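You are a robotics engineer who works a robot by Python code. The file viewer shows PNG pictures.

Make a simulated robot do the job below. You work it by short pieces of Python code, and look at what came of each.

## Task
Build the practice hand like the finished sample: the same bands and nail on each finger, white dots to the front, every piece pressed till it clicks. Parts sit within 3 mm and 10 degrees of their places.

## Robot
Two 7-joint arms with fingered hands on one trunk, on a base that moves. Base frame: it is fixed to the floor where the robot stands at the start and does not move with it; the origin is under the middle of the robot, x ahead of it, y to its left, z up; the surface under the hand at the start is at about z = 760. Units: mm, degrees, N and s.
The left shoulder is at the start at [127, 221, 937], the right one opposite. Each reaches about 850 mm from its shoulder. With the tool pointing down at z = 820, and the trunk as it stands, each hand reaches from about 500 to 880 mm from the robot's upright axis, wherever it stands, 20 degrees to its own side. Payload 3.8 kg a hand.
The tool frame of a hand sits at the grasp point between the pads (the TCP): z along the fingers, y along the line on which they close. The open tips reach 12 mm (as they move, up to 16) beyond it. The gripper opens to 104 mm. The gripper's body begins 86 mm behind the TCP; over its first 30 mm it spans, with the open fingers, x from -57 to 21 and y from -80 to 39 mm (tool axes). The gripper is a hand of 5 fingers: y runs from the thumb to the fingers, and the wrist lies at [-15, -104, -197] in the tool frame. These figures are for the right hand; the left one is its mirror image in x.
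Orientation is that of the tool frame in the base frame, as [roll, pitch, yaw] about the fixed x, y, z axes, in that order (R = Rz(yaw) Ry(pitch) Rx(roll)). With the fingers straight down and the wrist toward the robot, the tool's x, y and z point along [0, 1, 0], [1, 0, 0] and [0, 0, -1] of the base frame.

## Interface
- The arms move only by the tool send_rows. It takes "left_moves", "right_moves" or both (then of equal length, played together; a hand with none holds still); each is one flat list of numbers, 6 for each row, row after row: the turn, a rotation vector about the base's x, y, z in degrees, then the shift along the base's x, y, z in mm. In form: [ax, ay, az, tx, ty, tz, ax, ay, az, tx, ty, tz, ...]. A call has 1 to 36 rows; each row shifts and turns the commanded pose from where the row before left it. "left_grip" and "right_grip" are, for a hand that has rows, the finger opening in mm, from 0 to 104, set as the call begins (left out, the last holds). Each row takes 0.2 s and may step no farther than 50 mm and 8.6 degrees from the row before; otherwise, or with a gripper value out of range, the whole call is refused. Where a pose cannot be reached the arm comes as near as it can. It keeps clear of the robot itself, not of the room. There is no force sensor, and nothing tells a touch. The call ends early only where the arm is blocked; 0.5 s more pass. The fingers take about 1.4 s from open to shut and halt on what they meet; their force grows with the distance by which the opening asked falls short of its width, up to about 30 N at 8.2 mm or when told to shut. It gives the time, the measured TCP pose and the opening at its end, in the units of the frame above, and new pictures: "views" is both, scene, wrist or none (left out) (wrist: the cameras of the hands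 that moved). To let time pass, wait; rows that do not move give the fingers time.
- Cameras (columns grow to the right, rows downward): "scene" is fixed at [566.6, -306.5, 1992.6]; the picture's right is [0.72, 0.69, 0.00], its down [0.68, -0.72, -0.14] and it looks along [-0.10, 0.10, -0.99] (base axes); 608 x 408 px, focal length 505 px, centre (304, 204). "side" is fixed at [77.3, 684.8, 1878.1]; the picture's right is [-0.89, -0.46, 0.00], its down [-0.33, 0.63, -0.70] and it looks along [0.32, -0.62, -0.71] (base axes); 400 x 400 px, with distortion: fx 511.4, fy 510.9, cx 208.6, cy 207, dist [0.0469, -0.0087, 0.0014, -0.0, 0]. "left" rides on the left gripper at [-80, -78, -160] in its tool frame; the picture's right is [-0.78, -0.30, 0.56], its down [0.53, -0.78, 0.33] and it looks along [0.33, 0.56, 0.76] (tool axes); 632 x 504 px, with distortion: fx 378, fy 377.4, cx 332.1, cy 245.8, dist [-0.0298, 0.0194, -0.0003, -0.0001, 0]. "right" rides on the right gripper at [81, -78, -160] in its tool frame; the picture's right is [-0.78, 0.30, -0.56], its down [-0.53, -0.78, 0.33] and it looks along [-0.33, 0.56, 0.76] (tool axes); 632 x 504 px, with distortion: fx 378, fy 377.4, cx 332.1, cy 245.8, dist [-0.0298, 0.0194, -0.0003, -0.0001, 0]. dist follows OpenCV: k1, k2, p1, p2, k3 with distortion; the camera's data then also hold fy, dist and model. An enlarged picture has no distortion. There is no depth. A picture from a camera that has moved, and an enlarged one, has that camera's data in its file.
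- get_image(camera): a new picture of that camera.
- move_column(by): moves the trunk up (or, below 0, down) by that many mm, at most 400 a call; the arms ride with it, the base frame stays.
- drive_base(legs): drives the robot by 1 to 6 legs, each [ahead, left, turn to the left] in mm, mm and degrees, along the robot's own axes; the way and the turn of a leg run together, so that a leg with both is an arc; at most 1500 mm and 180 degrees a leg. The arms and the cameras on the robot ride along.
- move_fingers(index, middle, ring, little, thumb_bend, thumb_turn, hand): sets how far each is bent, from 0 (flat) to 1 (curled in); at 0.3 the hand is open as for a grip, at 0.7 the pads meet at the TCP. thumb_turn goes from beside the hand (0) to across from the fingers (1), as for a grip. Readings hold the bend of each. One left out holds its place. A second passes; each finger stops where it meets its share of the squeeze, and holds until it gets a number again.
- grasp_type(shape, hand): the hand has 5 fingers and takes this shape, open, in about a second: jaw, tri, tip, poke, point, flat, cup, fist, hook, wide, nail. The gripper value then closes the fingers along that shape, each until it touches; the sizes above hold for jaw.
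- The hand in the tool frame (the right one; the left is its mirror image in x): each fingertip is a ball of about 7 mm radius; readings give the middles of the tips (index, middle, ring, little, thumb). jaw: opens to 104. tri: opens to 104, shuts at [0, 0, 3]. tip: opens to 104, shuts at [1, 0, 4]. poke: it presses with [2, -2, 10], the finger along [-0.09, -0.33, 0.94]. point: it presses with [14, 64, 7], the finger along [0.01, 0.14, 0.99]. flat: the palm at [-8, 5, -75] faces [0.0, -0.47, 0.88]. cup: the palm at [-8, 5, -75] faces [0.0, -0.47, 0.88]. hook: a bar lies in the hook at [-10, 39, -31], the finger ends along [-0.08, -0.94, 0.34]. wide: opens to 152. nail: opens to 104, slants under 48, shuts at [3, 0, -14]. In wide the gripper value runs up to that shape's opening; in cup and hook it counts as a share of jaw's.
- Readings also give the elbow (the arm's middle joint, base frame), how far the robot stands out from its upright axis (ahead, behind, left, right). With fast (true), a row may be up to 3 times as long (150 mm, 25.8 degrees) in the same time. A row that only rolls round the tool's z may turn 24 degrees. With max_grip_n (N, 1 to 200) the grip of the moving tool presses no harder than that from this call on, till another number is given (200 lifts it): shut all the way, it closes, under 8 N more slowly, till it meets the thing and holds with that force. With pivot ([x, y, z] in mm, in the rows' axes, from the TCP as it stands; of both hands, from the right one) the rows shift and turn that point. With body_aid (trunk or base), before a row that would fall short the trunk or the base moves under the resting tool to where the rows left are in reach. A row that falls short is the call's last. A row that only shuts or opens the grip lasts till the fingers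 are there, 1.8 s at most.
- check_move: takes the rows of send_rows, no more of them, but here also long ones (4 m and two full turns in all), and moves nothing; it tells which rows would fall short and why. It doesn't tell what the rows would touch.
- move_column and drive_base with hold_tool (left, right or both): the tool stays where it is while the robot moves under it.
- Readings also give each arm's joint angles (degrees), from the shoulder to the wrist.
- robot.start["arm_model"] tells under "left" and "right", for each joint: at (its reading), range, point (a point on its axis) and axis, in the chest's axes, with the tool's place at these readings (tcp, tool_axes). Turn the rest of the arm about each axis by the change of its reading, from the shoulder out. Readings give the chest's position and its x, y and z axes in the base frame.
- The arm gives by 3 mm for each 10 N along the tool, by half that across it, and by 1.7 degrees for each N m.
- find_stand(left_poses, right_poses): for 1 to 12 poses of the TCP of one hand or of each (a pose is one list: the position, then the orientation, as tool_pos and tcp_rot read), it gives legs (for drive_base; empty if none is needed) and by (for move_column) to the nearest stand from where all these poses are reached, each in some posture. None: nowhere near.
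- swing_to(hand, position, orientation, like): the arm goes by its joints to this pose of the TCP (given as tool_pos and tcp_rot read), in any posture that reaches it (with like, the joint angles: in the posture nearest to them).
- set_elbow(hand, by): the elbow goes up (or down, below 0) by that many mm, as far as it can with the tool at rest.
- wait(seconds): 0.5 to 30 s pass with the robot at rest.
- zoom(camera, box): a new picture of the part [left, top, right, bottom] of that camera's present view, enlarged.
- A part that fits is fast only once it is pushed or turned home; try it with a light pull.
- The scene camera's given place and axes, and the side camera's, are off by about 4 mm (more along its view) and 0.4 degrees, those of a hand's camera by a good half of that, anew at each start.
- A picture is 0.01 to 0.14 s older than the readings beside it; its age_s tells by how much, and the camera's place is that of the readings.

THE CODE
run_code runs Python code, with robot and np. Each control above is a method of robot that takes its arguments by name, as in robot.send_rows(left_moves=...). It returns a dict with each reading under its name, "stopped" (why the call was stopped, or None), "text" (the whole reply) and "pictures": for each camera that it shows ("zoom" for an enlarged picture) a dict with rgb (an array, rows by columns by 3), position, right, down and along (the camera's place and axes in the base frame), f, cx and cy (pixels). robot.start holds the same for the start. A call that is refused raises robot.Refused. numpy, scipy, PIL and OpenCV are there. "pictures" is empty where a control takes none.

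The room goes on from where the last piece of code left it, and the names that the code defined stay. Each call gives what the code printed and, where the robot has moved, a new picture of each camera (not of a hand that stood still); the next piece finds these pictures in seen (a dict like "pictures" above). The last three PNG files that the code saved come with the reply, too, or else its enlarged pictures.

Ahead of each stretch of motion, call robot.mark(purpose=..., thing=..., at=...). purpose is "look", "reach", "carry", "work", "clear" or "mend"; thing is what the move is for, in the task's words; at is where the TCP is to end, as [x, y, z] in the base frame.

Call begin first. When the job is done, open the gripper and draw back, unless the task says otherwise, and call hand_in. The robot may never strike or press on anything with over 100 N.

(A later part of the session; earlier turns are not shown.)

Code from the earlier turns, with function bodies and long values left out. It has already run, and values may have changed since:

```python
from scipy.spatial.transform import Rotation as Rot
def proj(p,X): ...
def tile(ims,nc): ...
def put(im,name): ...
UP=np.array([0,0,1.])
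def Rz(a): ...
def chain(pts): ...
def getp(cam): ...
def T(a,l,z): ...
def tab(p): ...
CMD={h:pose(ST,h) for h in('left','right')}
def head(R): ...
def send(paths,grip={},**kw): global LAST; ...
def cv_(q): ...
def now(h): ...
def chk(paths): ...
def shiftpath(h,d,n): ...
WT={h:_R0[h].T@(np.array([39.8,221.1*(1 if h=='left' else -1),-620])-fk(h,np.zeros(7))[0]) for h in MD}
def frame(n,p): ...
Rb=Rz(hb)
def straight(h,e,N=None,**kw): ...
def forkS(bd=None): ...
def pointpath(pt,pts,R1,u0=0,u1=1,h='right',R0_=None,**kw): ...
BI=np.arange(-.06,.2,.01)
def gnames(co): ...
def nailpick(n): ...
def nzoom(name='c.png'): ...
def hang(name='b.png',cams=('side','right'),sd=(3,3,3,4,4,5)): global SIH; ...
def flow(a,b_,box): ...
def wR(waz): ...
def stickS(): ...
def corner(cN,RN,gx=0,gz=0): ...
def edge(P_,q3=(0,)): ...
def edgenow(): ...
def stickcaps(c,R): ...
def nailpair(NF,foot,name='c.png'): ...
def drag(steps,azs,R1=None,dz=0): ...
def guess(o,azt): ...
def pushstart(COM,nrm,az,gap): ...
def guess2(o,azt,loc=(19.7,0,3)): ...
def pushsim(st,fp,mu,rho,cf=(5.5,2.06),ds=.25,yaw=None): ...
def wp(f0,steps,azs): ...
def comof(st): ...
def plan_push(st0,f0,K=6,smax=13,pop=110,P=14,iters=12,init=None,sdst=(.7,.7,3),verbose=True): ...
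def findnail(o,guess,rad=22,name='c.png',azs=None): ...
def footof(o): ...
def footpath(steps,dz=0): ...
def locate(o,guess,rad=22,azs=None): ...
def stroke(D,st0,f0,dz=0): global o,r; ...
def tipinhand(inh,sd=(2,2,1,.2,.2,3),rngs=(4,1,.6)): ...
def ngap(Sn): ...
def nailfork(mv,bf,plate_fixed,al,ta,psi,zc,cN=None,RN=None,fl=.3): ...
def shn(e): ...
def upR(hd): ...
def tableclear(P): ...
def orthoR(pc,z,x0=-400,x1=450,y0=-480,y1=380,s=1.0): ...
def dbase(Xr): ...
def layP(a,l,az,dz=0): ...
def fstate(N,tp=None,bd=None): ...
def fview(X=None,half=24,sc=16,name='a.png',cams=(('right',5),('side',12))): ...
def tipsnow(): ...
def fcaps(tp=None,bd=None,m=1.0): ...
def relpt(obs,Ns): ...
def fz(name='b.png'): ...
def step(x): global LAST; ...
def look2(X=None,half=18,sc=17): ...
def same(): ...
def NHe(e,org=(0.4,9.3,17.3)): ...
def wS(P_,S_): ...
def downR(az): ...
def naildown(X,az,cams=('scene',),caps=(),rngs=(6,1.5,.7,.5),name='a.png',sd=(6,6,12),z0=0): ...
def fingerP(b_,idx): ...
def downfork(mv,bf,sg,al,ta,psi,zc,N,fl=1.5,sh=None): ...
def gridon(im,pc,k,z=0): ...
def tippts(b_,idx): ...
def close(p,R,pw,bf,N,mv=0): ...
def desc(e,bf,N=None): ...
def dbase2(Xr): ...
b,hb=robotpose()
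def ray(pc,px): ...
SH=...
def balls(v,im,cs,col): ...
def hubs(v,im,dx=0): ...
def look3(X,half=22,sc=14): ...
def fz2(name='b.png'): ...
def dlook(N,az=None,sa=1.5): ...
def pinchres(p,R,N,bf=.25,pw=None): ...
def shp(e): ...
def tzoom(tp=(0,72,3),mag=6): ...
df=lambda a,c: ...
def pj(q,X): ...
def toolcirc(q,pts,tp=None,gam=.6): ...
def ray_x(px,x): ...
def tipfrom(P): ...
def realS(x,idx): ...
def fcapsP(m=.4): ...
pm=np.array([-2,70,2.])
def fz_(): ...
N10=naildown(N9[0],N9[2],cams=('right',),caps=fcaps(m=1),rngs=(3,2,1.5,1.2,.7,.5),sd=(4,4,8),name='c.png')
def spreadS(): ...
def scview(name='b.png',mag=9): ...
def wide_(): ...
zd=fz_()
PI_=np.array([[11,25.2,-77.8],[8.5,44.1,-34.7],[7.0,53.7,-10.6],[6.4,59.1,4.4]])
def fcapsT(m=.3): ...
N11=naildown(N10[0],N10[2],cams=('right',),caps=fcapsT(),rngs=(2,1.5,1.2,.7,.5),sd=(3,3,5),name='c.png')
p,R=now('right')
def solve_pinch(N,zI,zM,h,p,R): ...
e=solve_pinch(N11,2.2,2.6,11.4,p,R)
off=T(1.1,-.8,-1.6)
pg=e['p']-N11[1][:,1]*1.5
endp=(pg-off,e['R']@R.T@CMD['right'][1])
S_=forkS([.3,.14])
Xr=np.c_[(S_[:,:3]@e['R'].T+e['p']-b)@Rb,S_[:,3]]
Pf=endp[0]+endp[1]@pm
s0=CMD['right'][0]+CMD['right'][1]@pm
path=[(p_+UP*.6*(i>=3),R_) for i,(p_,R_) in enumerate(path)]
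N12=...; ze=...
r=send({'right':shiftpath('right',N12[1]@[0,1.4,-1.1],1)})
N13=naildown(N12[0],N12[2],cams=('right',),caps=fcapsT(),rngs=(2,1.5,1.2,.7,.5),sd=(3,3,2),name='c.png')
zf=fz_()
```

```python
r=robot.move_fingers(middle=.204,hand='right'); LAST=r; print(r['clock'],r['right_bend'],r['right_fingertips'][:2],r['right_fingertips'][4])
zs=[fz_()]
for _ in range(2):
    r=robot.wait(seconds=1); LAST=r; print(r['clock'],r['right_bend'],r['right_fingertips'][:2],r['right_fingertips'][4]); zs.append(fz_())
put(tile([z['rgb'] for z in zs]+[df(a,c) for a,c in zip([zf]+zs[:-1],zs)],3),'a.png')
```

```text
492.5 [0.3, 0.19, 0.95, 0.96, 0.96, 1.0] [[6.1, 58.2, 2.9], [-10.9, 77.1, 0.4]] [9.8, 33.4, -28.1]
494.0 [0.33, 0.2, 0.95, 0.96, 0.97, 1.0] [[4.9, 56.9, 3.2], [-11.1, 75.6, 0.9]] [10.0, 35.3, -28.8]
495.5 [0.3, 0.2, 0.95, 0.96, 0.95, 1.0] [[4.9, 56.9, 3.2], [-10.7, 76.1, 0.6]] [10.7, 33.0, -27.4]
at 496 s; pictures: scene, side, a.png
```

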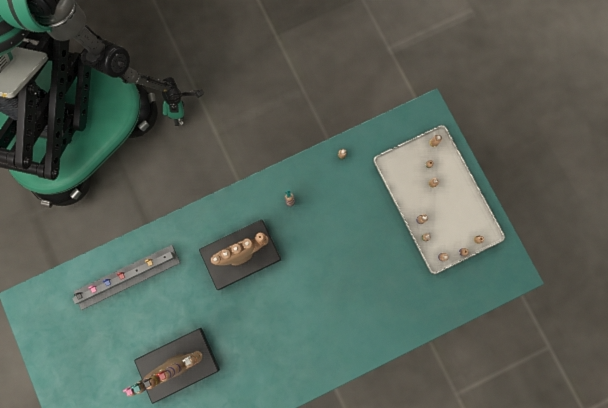

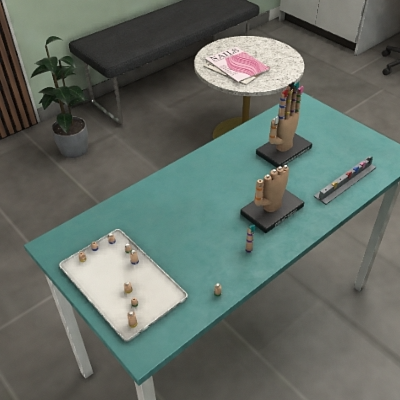

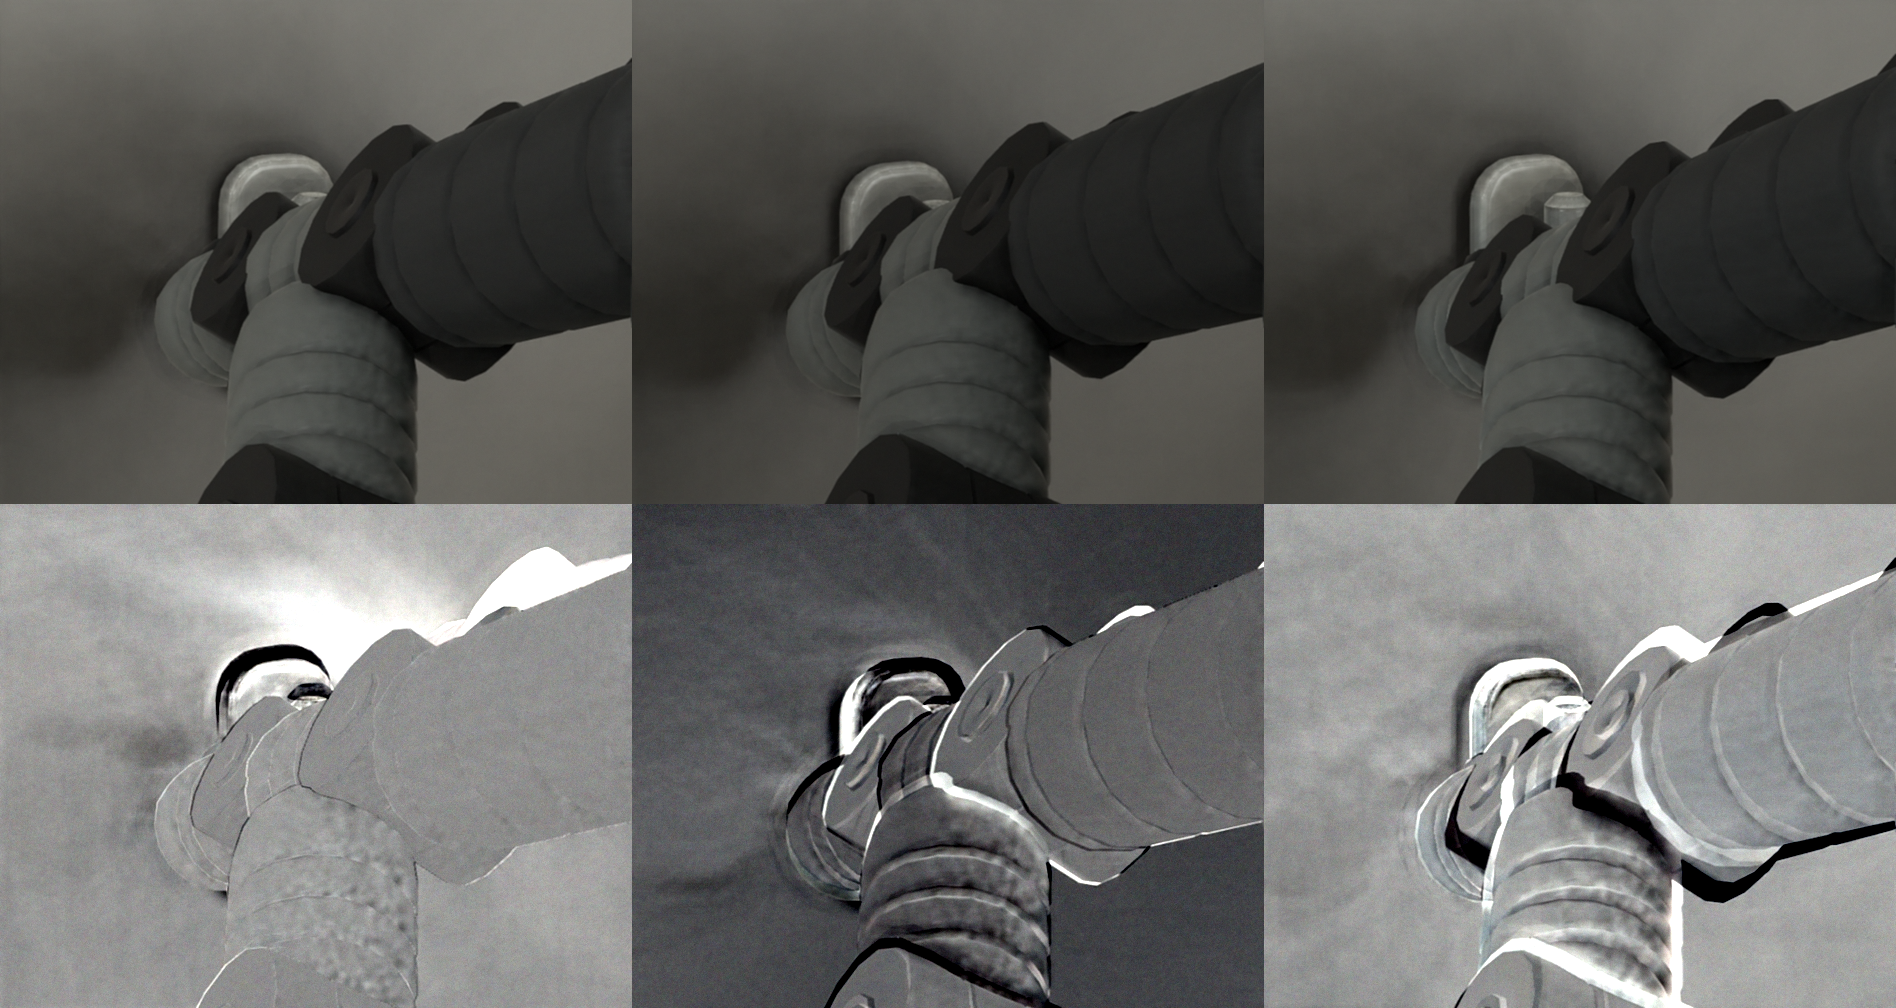

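```python
robot.mark(purpose='mend',thing='white nail',at=[float(x) for x in CMD['right'][0]+UP*6])
s=CMD['right']; r=send({'right':[(s[0]+UP*d,s[1]) for d in(2,4.5,6)]}); print(r['clock'],r['right_bend'],r['right_fingertips'][:2],r['right_fingertips'][4])
z0_=zs[-1]; zs=[fz_()]
for _ in range(2):
    r=robot.wait(seconds=.8); LAST=r; print(r['clock'],r['right_bend'],r['right_fingertips'][:2],r['right_fingertips'][4]); zs.append(fz_())
put(tile([z['rgb'] for z in zs]+[df(a,c) for a,c in zip([z0_]+zs[:-1],zs)],3),'a.png')
```

```text
right t 496.6 tab [-213.48 -250.1    57.4 ] head -30.5 err [ 1.17 -1.88 -2.53] rot [ 0.06 -0.15 -0.02] open 24.8 q [ 16.  10.  18.  33.  38. -36. 116.] chest z 889.4
496.6 [0.3, 0.2, 0.95, 0.96, 0.95, 1.0] [[5.1, 57.9, 3.2], [-11.6, 75.1, 0.7]] [9.7, 33.6, -28.0]
497.4 [0.3, 0.2, 0.95, 0.96, 0.95, 1.0] [[5.9, 55.9, 3.1], [-11.6, 75.1, 0.7]] [10.0, 32.7, -27.7]
498.2 [0.3, 0.2, 0.95, 0.96, 0.96, 1.0] [[4.9, 59.0, 3.3], [-11.6, 75.1, 0.7]] [11.6, 33.9, -28.7]
at 498 s; pictures: scene, right, side, a.png
```

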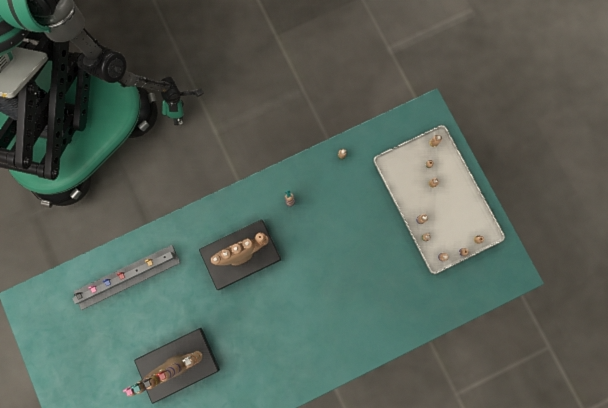

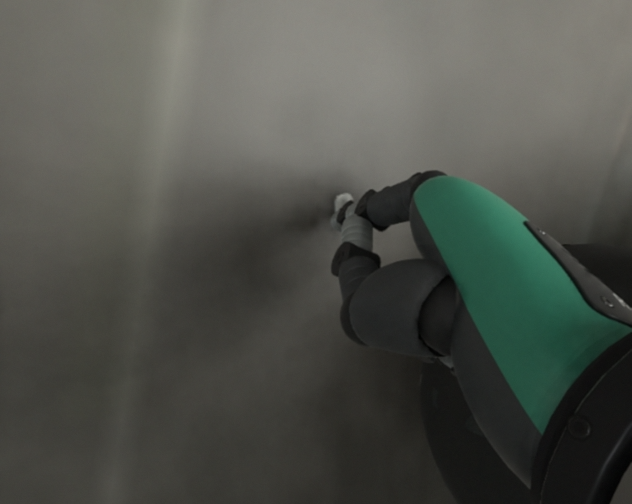

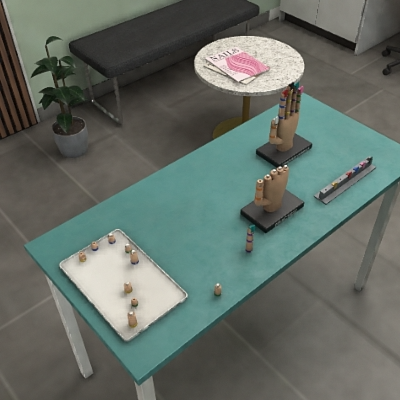

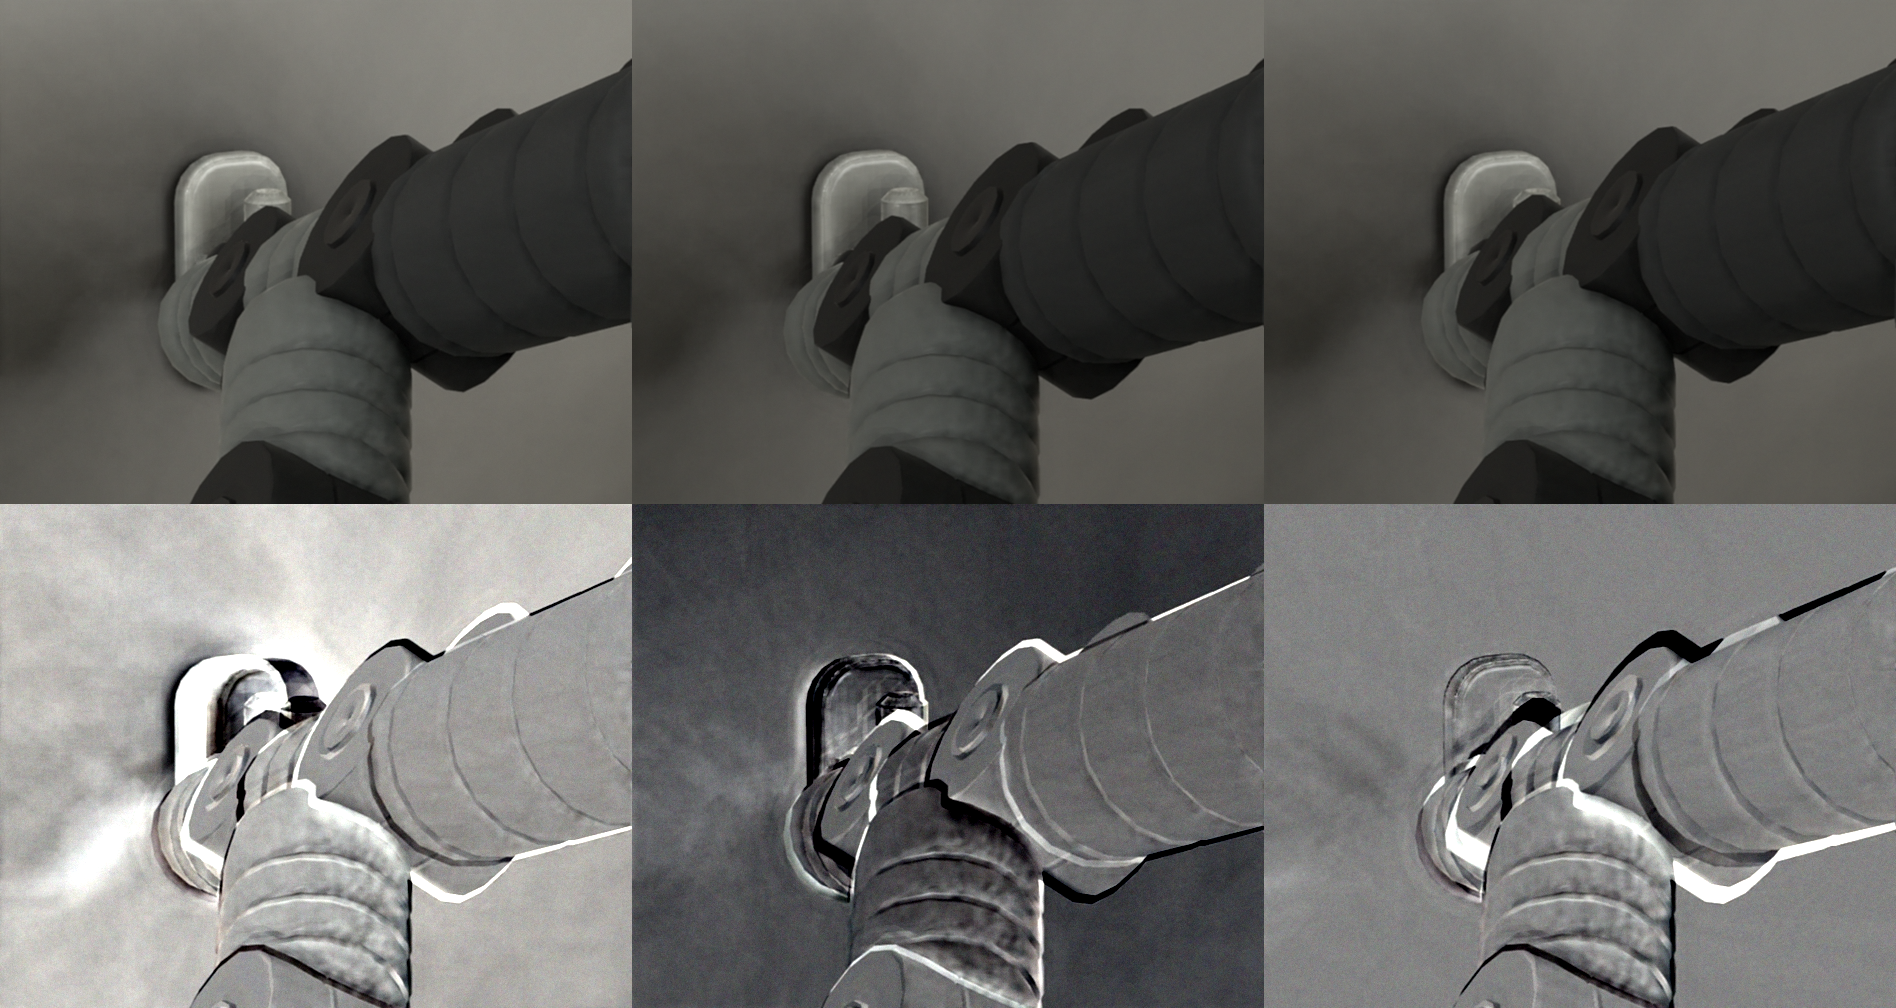

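```python
r=robot.move_fingers(middle=.15,hand='right'); LAST=r; print(r['clock'],r['right_bend'],r['right_fingertips'][:2])
zg=fz_()
N14=naildown(N13[0],N13[2],cams=('right',),caps=fcapsT(),rngs=(2,1.5,1.2,.7,.5),sd=(3,3,6),name='c.png')
p,R=now('right'); e=solve_pinch(N14,2.5,3.0,11.4,p,R); print(shp(e),e['zI'],e['dpsi'],tab(e['p']-p),head(e['R']))
put(tile([zg['rgb'],df(zf,zg)],2),'a.png')
```

```text
499.5 [0.3, 0.15, 0.95, 0.96, 0.96, 1.0] [[4.9, 59.0, 3.3], [-11.1, 83.9, -3.0]]
('right',) nail [-166.66 -278.55    9.8 ] top end az (table) -164.7
g0 0.0 bc 0.193 cf [-3.3 -5.4  1.9] cm [-1.6  5.4  3. ] parts 20.0/2.0 cone 11/11 h 14.9/11.4 balls [ -5.1 -13.4   3.7] [-1.6 12.3  3. ] 2.499843899162379 -2.9774928776137966 [-0.41  3.28 -7.03] -33.55280446337156
at 500 s; pictures: scene, side, c.png, a.png
```

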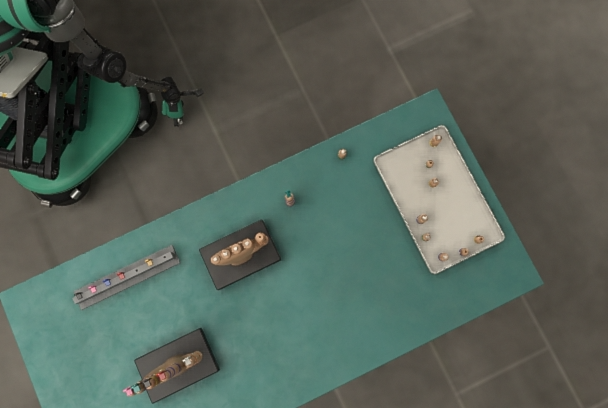

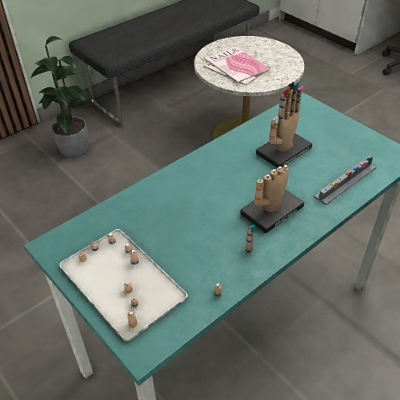

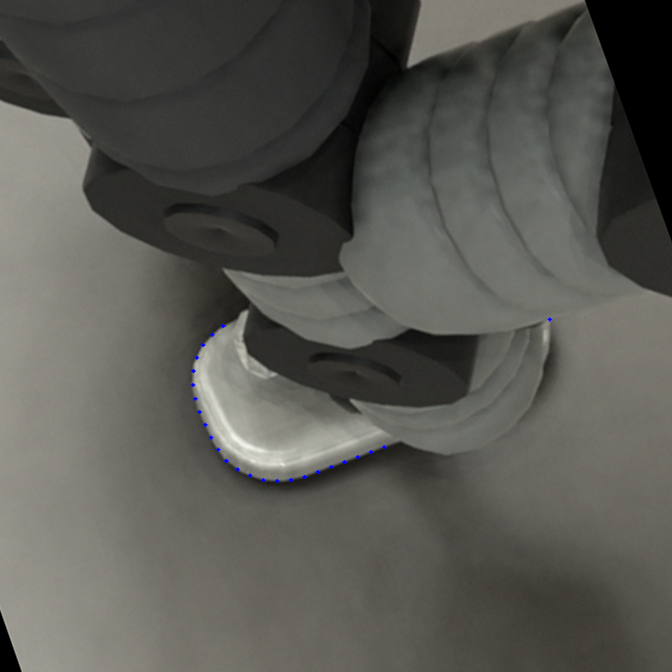

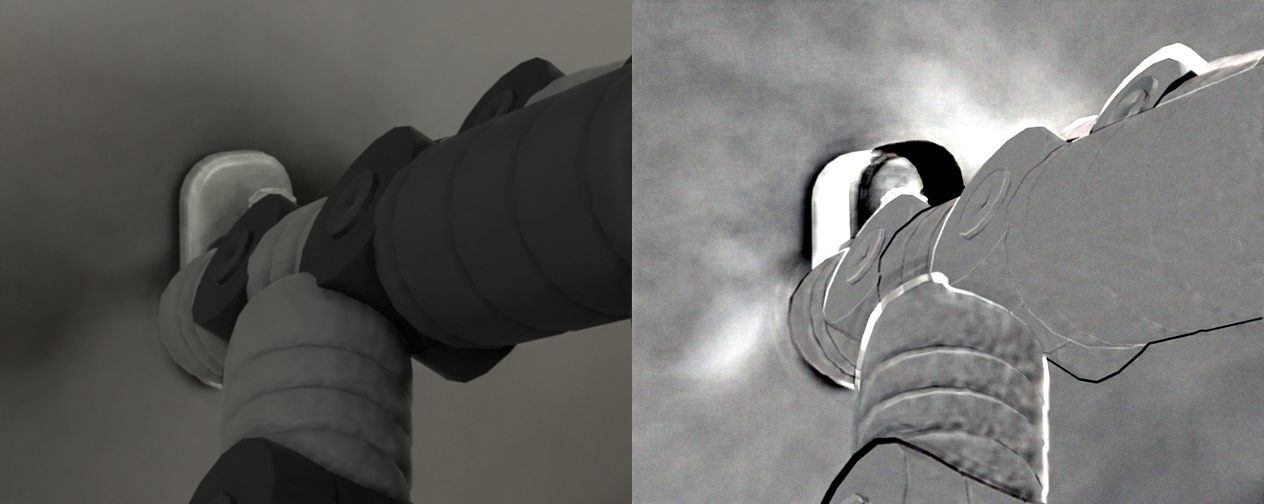

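```python
PI_[3]=[6.1,59.2,4.3]; PI_[2]=[6.8,53.6,-10.6]
d=e['p']-p-N14[1][:,1]*.8; d[2]=53.6-CMD['right'][0][2]; endp=(CMD['right'][0]+d,Rz(e['dpsi'])@CMD['right'][1])
path=straight('right',endp,N=3); path=[(q_[0]-N14[1][:,1]*k+UP*u,q_[1]) for q_,k,u in zip(path,(1.5,1.2,0),(1.5,-1,0))]
print(np.linalg.norm(endp[0]+endp[1]@WT['right']-SH))
if chk({'right':path}):
    robot.mark(purpose='mend',thing='white nail',at=[float(x) for x in path[-1][0]])
    r=send({'right':path}); print(r['right_bend'],r['right_fingertips'][:2])
    N15=naildown(N14[0],N14[2],cams=('right',),caps=fcapsT(),rngs=(2,1.5,1.2,.7,.5),sd=(3,3,2),name='c.png'); print(tab(now('right')[0]),shp(pinchres(*now('right'),N15)))
    zh=fz_(); put(tile([zh['rgb'],df(zf,zh)],2),'a.png')
```

```text
617.3635237608167
right t 500.7 tab [-215.08 -243.87   51.6 ] head -33.4 err [ 0.19  0.31 -2.  ] rot [0.14 0.02 0.02] open 24.7 q [ 20.  11.  19.  25.  40. -33. 112.] chest z 889.4
[0.3, 0.15, 0.95, 0.96, 0.96, 1.0] [[5.5, 57.8, 3.3], [-10.8, 84.6, -3.1]]
('right',) nail [-165.89 -278.47    9.8 ] top end az (table) -164.9
[-215.32 -244.89   51.22] g0 0.1 bc 0.189 cf [ 0.4 -5.4  3.4] cm [-0.9  5.4  2.8] parts 20.0/2.0 cone 8/8 h 14.5/10.7 balls [ -4.7 -13.4   4.3] [-0.9 12.4  2.8]
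at 501 s; pictures: scene, right, side, c.png, a.png
```

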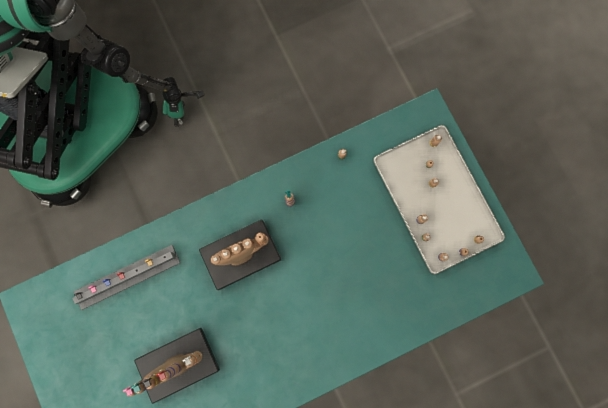

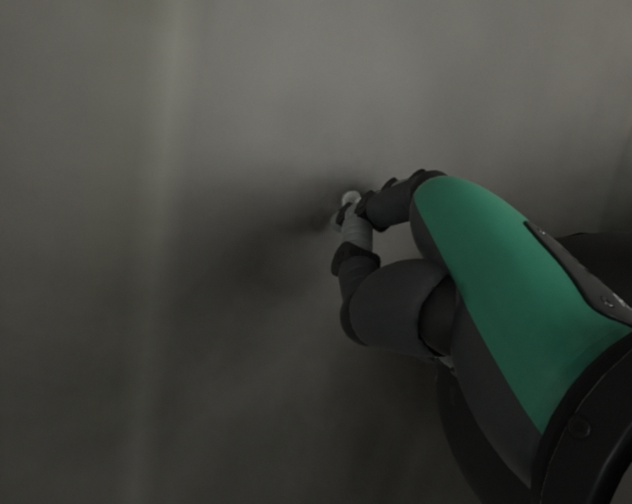

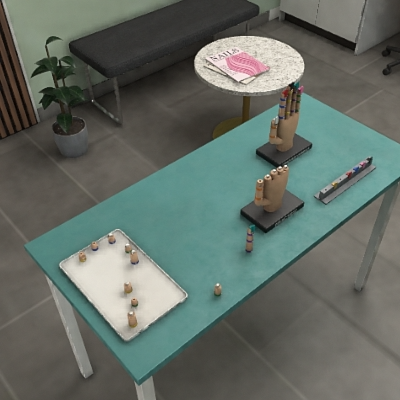

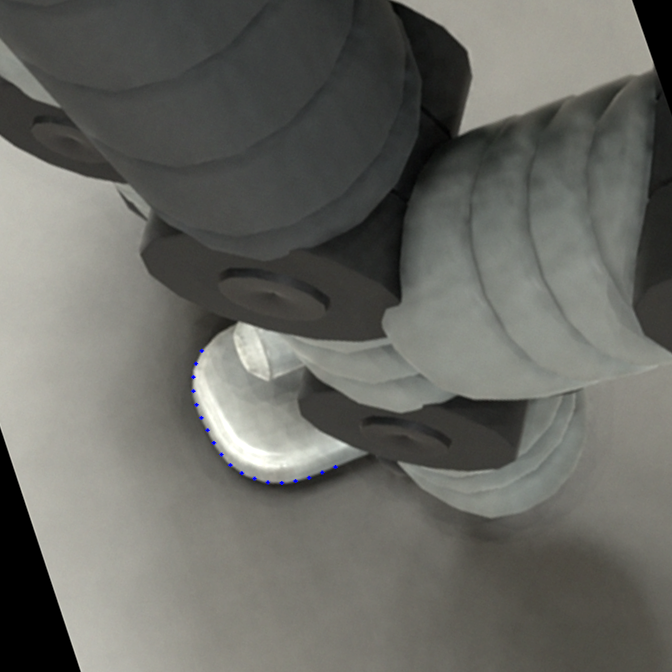

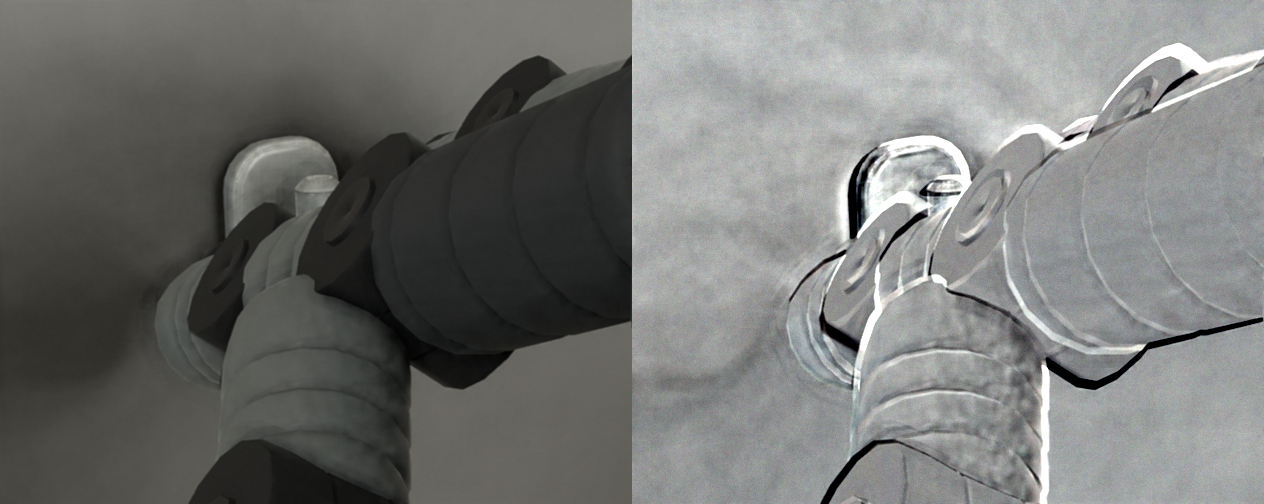

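```python
r=robot.move_fingers(middle=.218,hand='right'); LAST=r; print(r['clock'],r['right_bend'],r['right_fingertips'][:2],r['right_fingertips'][4])
zs=[fz_()]
for _ in range(3):
    r=robot.wait(seconds=.7); LAST=r; print(r['clock'],r['right_bend'],r['right_fingertips'][:2],r['right_fingertips'][4]); zs.append(fz_())
cr=lambda im:im[60:430,120:580]
put(tile([cr(z['rgb']) for z in zs]+[cr(df(a,c)) for a,c in zip([zh]+zs[:-1],zs)],4),'a.png')
```

```text
502.0 [0.3, 0.21, 0.95, 0.96, 0.96, 1.0] [[5.5, 57.8, 3.3], [-11.0, 74.7, 0.7]] [11.6, 33.9, -28.7]
503.2 [0.3, 0.21, 0.95, 0.96, 0.95, 1.0] [[6.7, 56.4, 2.7], [-12.0, 73.4, 1.0]] [11.4, 33.2, -28.2]
504.0 [0.31, 0.2, 0.95, 0.96, 0.96, 1.0] [[5.2, 56.6, 3.4], [-9.5, 75.6, 0.9]] [11.0, 34.3, -28.4]
505.2 [0.3, 0.21, 0.95, 0.96, 0.95, 1.0] [[7.1, 58.1, 3.2], [-11.1, 75.5, 1.4]] [11.0, 34.3, -28.4]
at 506 s; pictures: scene, side, a.png
```

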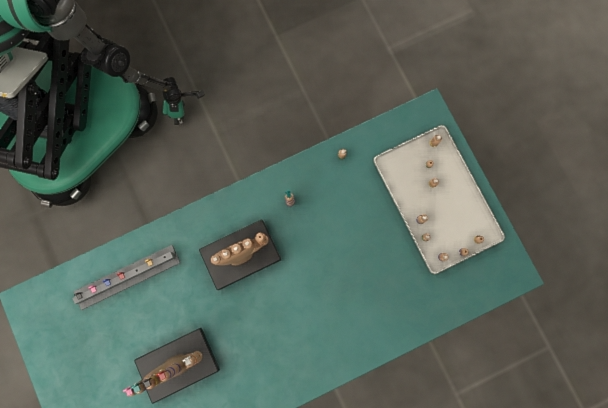

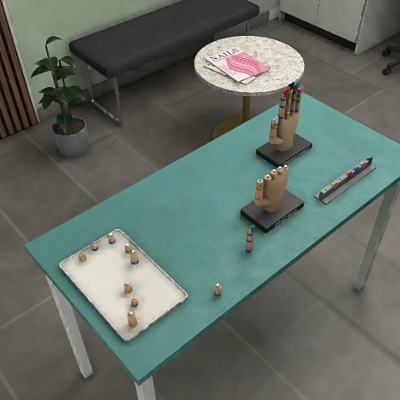

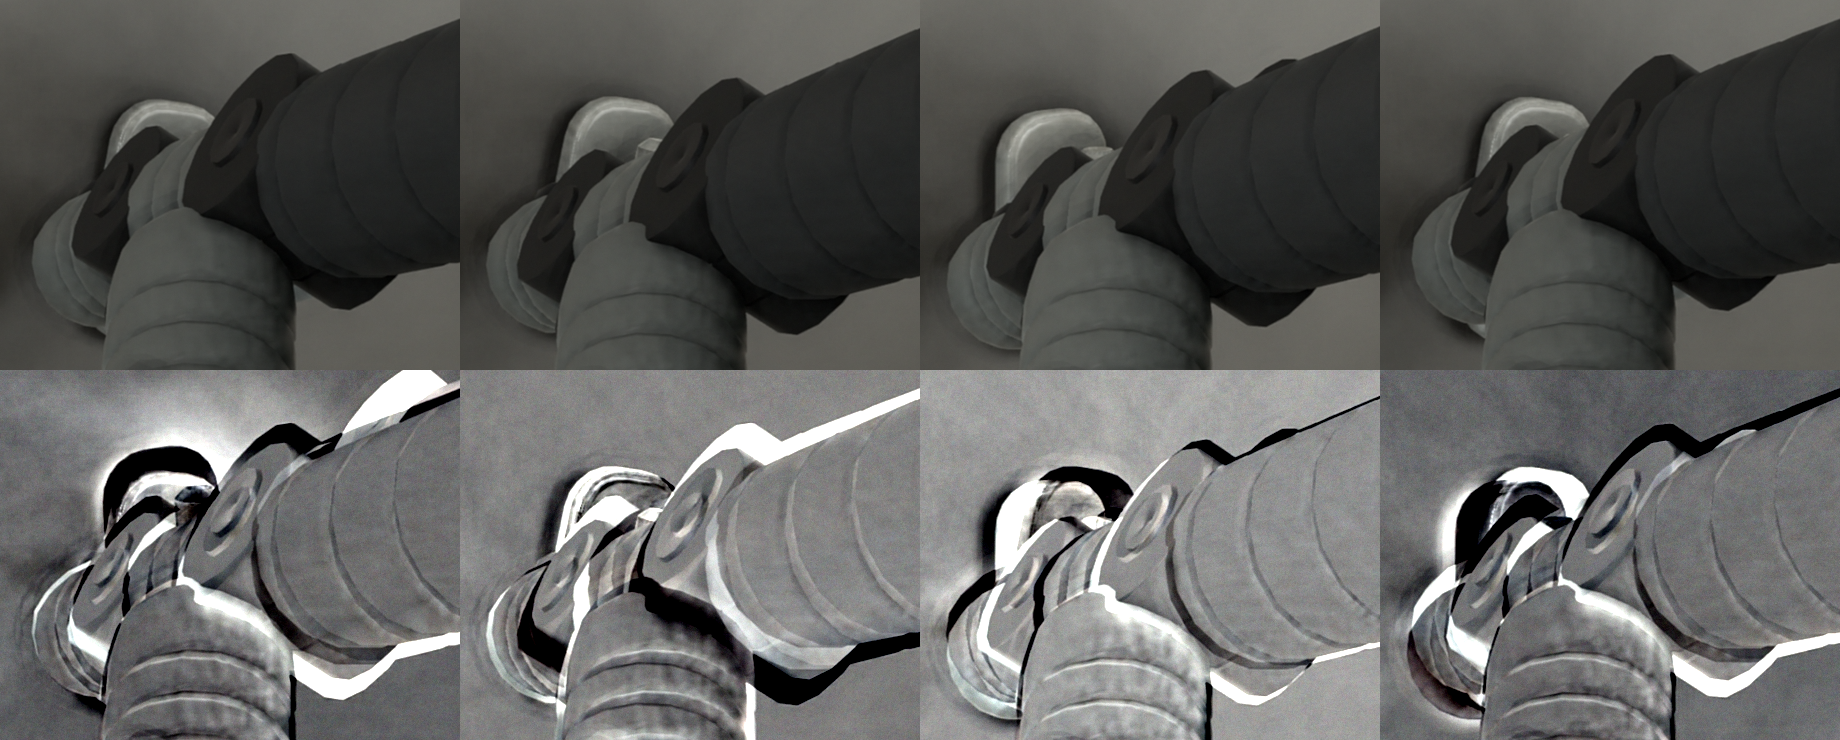

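```python
robot.mark(purpose='mend',thing='white nail',at=[float(x) for x in CMD['right'][0]+UP*6])
s=CMD['right']; r=send({'right':[(s[0]+UP*d,s[1]) for d in(2,4.5,6)]}); print(r['clock'],r['right_bend'],r['right_fingertips'][:2])
zs=[fz_()]
for _ in range(3):
    r=robot.wait(seconds=.8); LAST=r; print(r['clock'],r['right_bend'],r['right_fingertips'][:2]); zs.append(fz_())
put(tile([cr(np.clip(255*(z['rgb']/255.)**.7,0,255).astype(np.uint8)) for z in zs],4),'a.png')
```

```text
right t 507.4 tab [-215.05 -244.82   56.8 ] head -33.4 err [ 0.22 -0.64 -2.8 ] rot [ 0.23 -0.03  0.02] open 24.3 q [ 16.  10.  19.  32.  38. -36. 116.] chest z 889.4
507.4 [0.31, 0.2, 0.95, 0.96, 0.95, 1.0] [[5.2, 57.1, 3.5], [-8.9, 76.1, 0.6]]
508.6 [0.3, 0.21, 0.95, 0.96, 0.96, 1.0] [[6.1, 58.8, 2.4], [-11.0, 75.2, 1.1]]
509.6 [0.3, 0.21, 0.95, 0.96, 0.96, 1.0] [[6.1, 58.8, 2.4], [-11.0, 75.2, 1.1]]
510.4 [0.3, 0.21, 0.95, 0.96, 0.96, 1.0] [[6.1, 58.8, 2.4], [-11.0, 75.2, 1.1]]
at 510 s; pictures: scene, right, side, a.png
```

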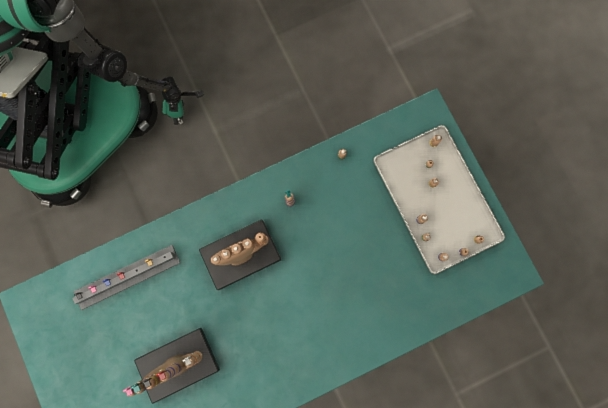

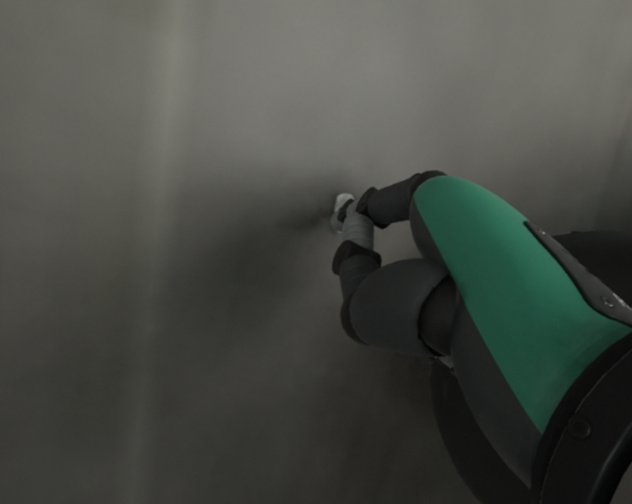

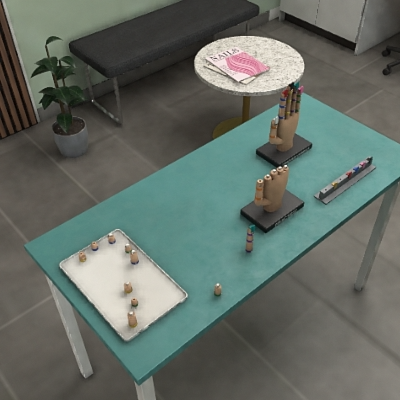

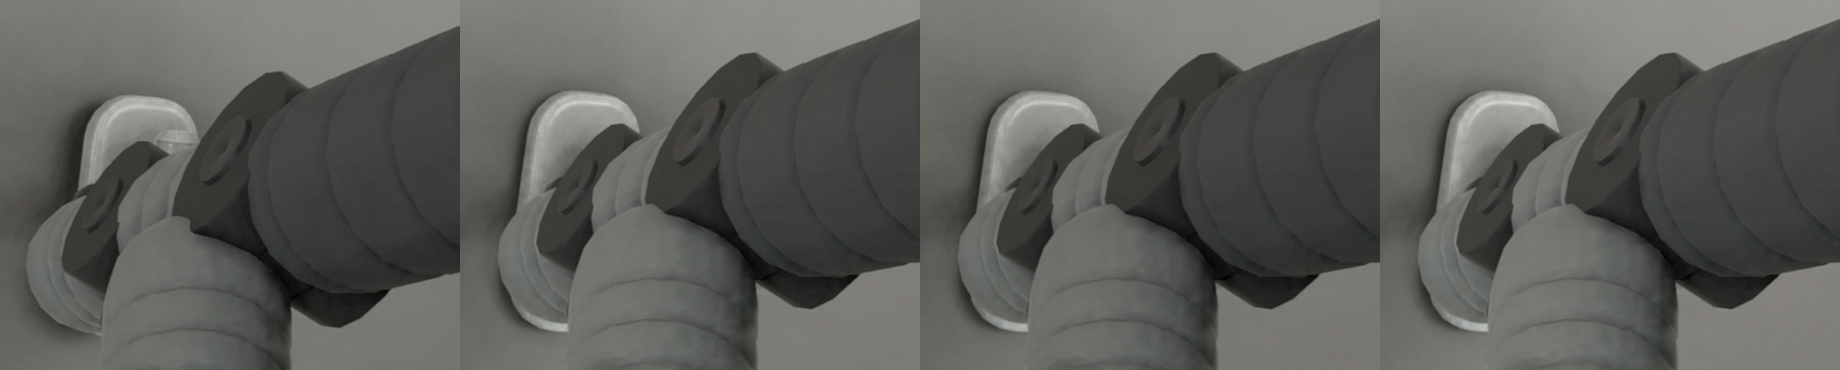

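```python
N16=naildown(N15[0],N15[2]-6,cams=('right',),caps=fcapsT(),rngs=(3,2,1.5,1.2,.7,.5),sd=(4,4,8),name='c.png')
def wideS():
    S_=[]
    for (x0,y0,z0),t in(((12,25,-78),(6,87,-12)),((-9.5,27,-77),(-11,87,-10)),((-28,25,-78),(-28,87,-12)),((-46,22,-84),(-43,75,-33))):
        a=np.array([x0,y0,z0]); t=np.array(t); m=(a+t)/2+[0,5,-5]; S_+=chain([(*a,10),(*m,9),(*t,7.2)])
    S_+=chain([(3,-27,-78,19),(0,-60,-52,12),(0,-85,-15,8)])
    for x in(8,-10,-28,-44): S_+=chain([(x,24,-80,15),(x,-40,-118,17)])
    S_+=chain([(-15,-45,-125,38),(-15,-104,-197,42)])+[(81,-78,-160,22)]
    return np.array(S_)
def scis(N,pi_,pm_,ta=0,al=0,zc=-5.4,h=9.8):
    pl=(pm_-pi_)/np.linalg.norm(pm_-pi_); c=(pi_+pm_)/2; n=c-WT['right']; n-=pl*(n@pl); n/=np.linalg.norm(n); pw=N[1][:,1]
    R=frame(-UP,pw)@frame(n,pl).T; R=Rot.from_rotvec(pw*np.radians(ta)).as_matrix()@Rot.from_rotvec(np.cross(UP,pw)*np.radians(al)).as_matrix()@R
    X=N[0]+N[1]@[0,0,zc]; X[2]=h; return X-R@c,R
for ta in(-4,0,4,8,12):
    p_,R_=scis(N16,np.array([6,87,-12.]),np.array([-11,87,-10.]),ta); S_=wideS(); Xr=np.c_[(S_[:,:3]@R_.T+p_-b)@Rb,S_[:,3]]; dd=dbase2(Xr); W=p_+R_@WT['right']
    print(ta,tab(p_),'head %.0f'%head(R_),'W',tab(W).round(),'D %.1f'%np.linalg.norm(W-SH),'base %.1f'%dd.min(),S_[dd.argmin()].round())
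```

```text
('right',) nail [-169.21 -278.76    9.8 ] top end az (table) -176.5
-4 [-228.52 -281.15   68.98] head 3 W [-146. -268.  276.] D 614.6 base 17.8 [  0. -83. -18.   8.]
0 [-232.48 -281.39   64.32] head 3 W [-164. -269.  277.] D 610.5 base 16.1 [ -44.  -40. -118.   17.]
4 [-236.11 -281.61   59.4 ] head 3 W [-183. -270.  276.] D 608.2 base 9.2 [ -44.  -40. -118.   17.]
8 [-239.39 -281.81   54.23] head 3 W [-201. -271.  274.] D 607.7 base 2.2 [ -44.  -40. -118.   17.]
12 [-242.3  -281.98   48.84] head 3 W [-220. -272.  271.] D 609.1 base -4.6 [ -44.  -40. -118.   17.]
at 510 s; pictures: c.png
```

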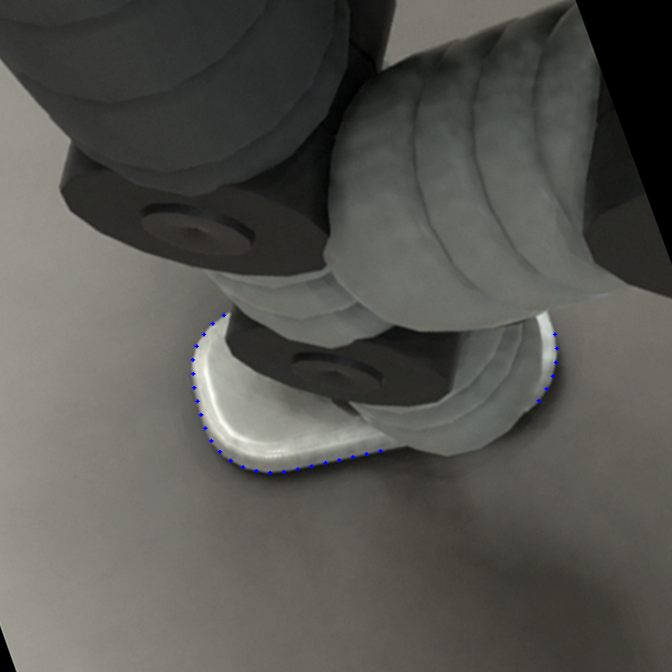

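```python
pw_,Rw_=scis(N16,np.array([6,87,-12.]),np.array([-11,87,-10.]),-3)
hov=pw_+T(12,10,24)+T(-1,.8,2.3)
s0=CMD['right'][0]+CMD['right'][1]@pm; Pf=hov+Rw_@pm
path=pointpath(pm,[s0+UP*16,(s0+Pf)/2+UP*10,Pf],Rw_,.15,1,vmax=20,wmax=7.5,v0=6,v1=5,acc=8)
for p_,R_ in path:
    o=[]
    for S_ in(forkS([.3,.2]),wideS()):
        W_=S_[:,:3]@R_.T+p_; o+=[dbase2(np.c_[(W_-b)@Rb,S_[:,3]]).min().round(1),(W_[:,2]-S_[:,3]).min().round(1)]
    print(tab(p_),round(head(R_)),o)
if chk({'right':path}):
    robot.mark(purpose='mend',thing='white nail',at=[float(x) for x in hov])
    r=send({'right':path},max_grip_n=30)
    r=robot.grasp_type(shape='wide',hand='right'); LAST=r; print(r['clock'],r['right_opening'],r['right_bend'],r['right_fingertips'])
    r=robot.wait(seconds=1); LAST=r; print(r['clock'],r['right_opening'],r['right_bend'],r['right_fingertips'])
    put(wide_(),'b.png'); put(scview(mag=10),'a.png')
```

```text
[-215.95 -245.98   66.34] -32 [np.float64(23.7), np.float64(19.1), np.float64(23.7), np.float64(19.3)]
[-217.29 -251.27   72.85] -26 [np.float64(24.5), np.float64(22.4), np.float64(24.5), np.float64(22.0)]
[-218.15 -257.31   79.26] -19 [np.float64(26.4), np.float64(25.2), np.float64(26.4), np.float64(24.3)]
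[-218.36 -263.02   85.12] -12 [np.float64(28.9), np.float64(27.7), np.float64(28.9), np.float64(26.3)]
[-218.22 -267.53   90.01] -5 [np.float64(31.7), np.float64(29.6), np.float64(32.6), np.float64(28.0)]
[-218.22 -269.84   92.94] 0 [np.float64(32.8), np.float64(30.6), np.float64(29.9), np.float64(28.8)]
[-218.54 -270.41   94.14] 3 [np.float64(34.2), np.float64(30.7), np.float64(26.6), np.float64(28.9)]
right t 512.2 tab [-217.47 -270.64   91.1 ] head 3.6 err [ 1.07 -0.23 -3.04] rot [ 0.11  0.05 -0.02] open 26.4 q [  3.  11.  16.  46.  61. -34.  69.] chest z 889.4
513.1 146.7 [0.15, 0.16, 0.16, 0.14, 0.0, 1.0] [[5.9, 80.4, -13.1], [-11.0, 83.3, -12.4], [-27.9, 80.0, -14.2], [-45.9, 68.7, -28.8], [-1.0, -79.2, -10.7]]
514.1 151.4 [0.14, 0.16, 0.13, 0.0, 0.0, 1.0] [[6.2, 82.1, -14.5], [-11.0, 83.3, -12.4], [-28.1, 83.6, -17.0], [-46.1, 78.2, -37.7], [-0.4, -83.3, -14.8]]
at 514 s; pictures: scene, right, side, b.png, a.png
```

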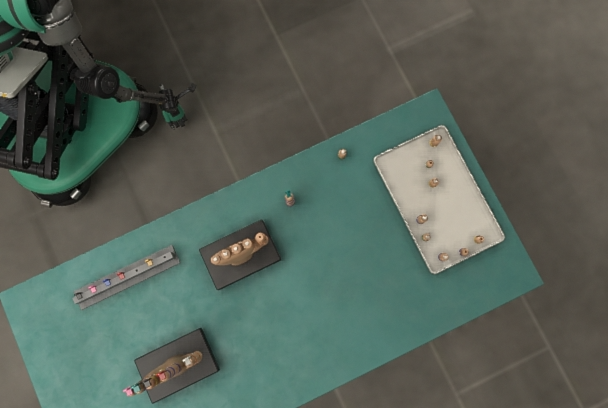

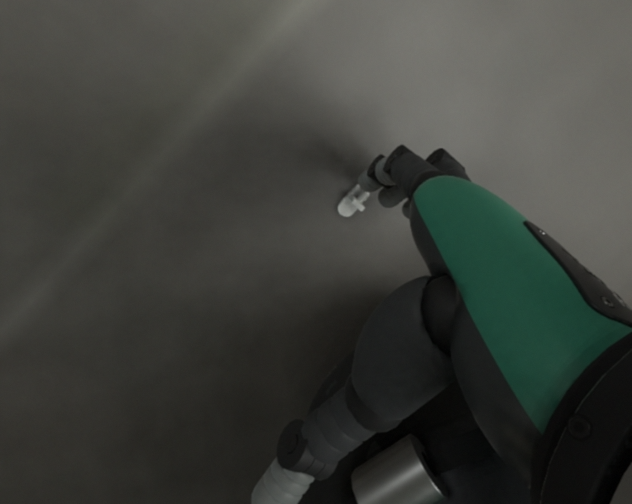

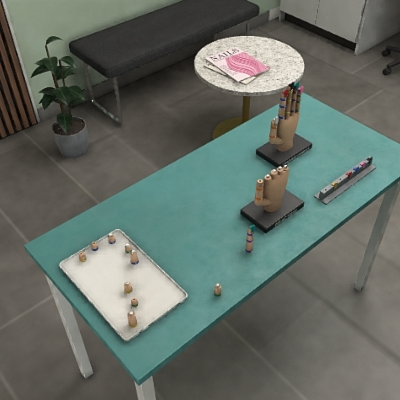

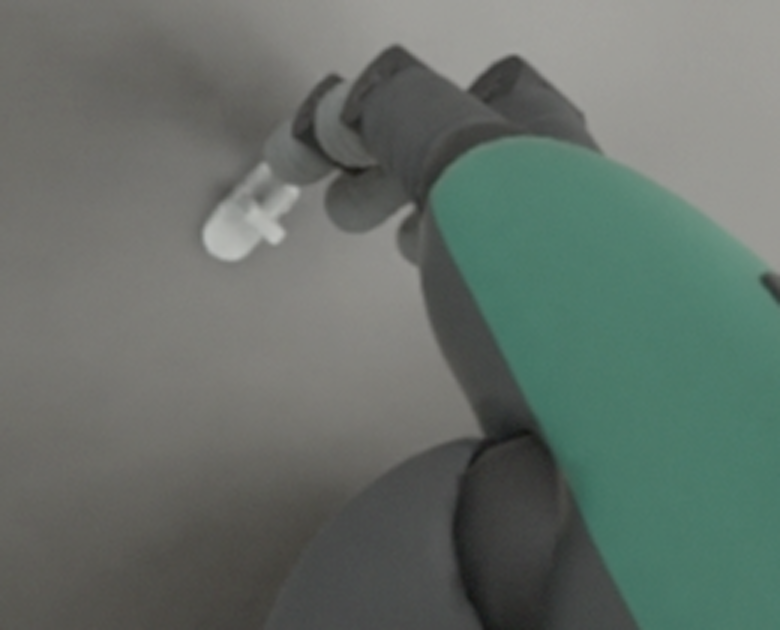

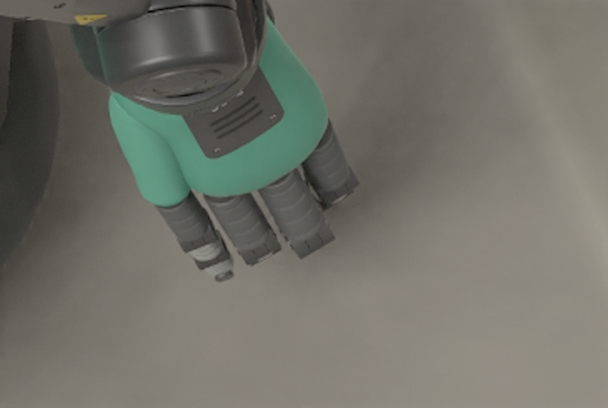

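```python
p,R=now('right'); u_,v_=proj(cv_(getp('right')),p+R@np.array([0,78,-6.])); FB=[float(u_-632/12),float(v_-504/12),float(u_+632/12),float(v_+504/12)]
zw=fz_(); f=np.array(LAST['right_fingertips'])
put(toolcirc(zw,[(f[0],7,'red'),(f[1],7,'cyan'),(f[2],7,'lime')],gam=.5),'a.png')
def wcaps(m=.4,f_=None):
    p,R=now('right'); o=[]
    for t in (BI,BM):
        o+=[(p+R@(t+np.array([0,.1,-1])*k),7.2+m+k*.08) for k in range(0,30,2)]
    return o
BI,BM=f[0].copy(),f[1].copy()
N17=naildown(N16[0],N16[2],cams=('right',),caps=wcaps(),rngs=(2,1.5,1.2,.7,.5),sd=(3,3,5),name='c.png')
```

```text
('right',) nail [-168.06 -275.88    9.8 ] top end az (table) -176.7
at 514 s; pictures: a.png, c.png
```

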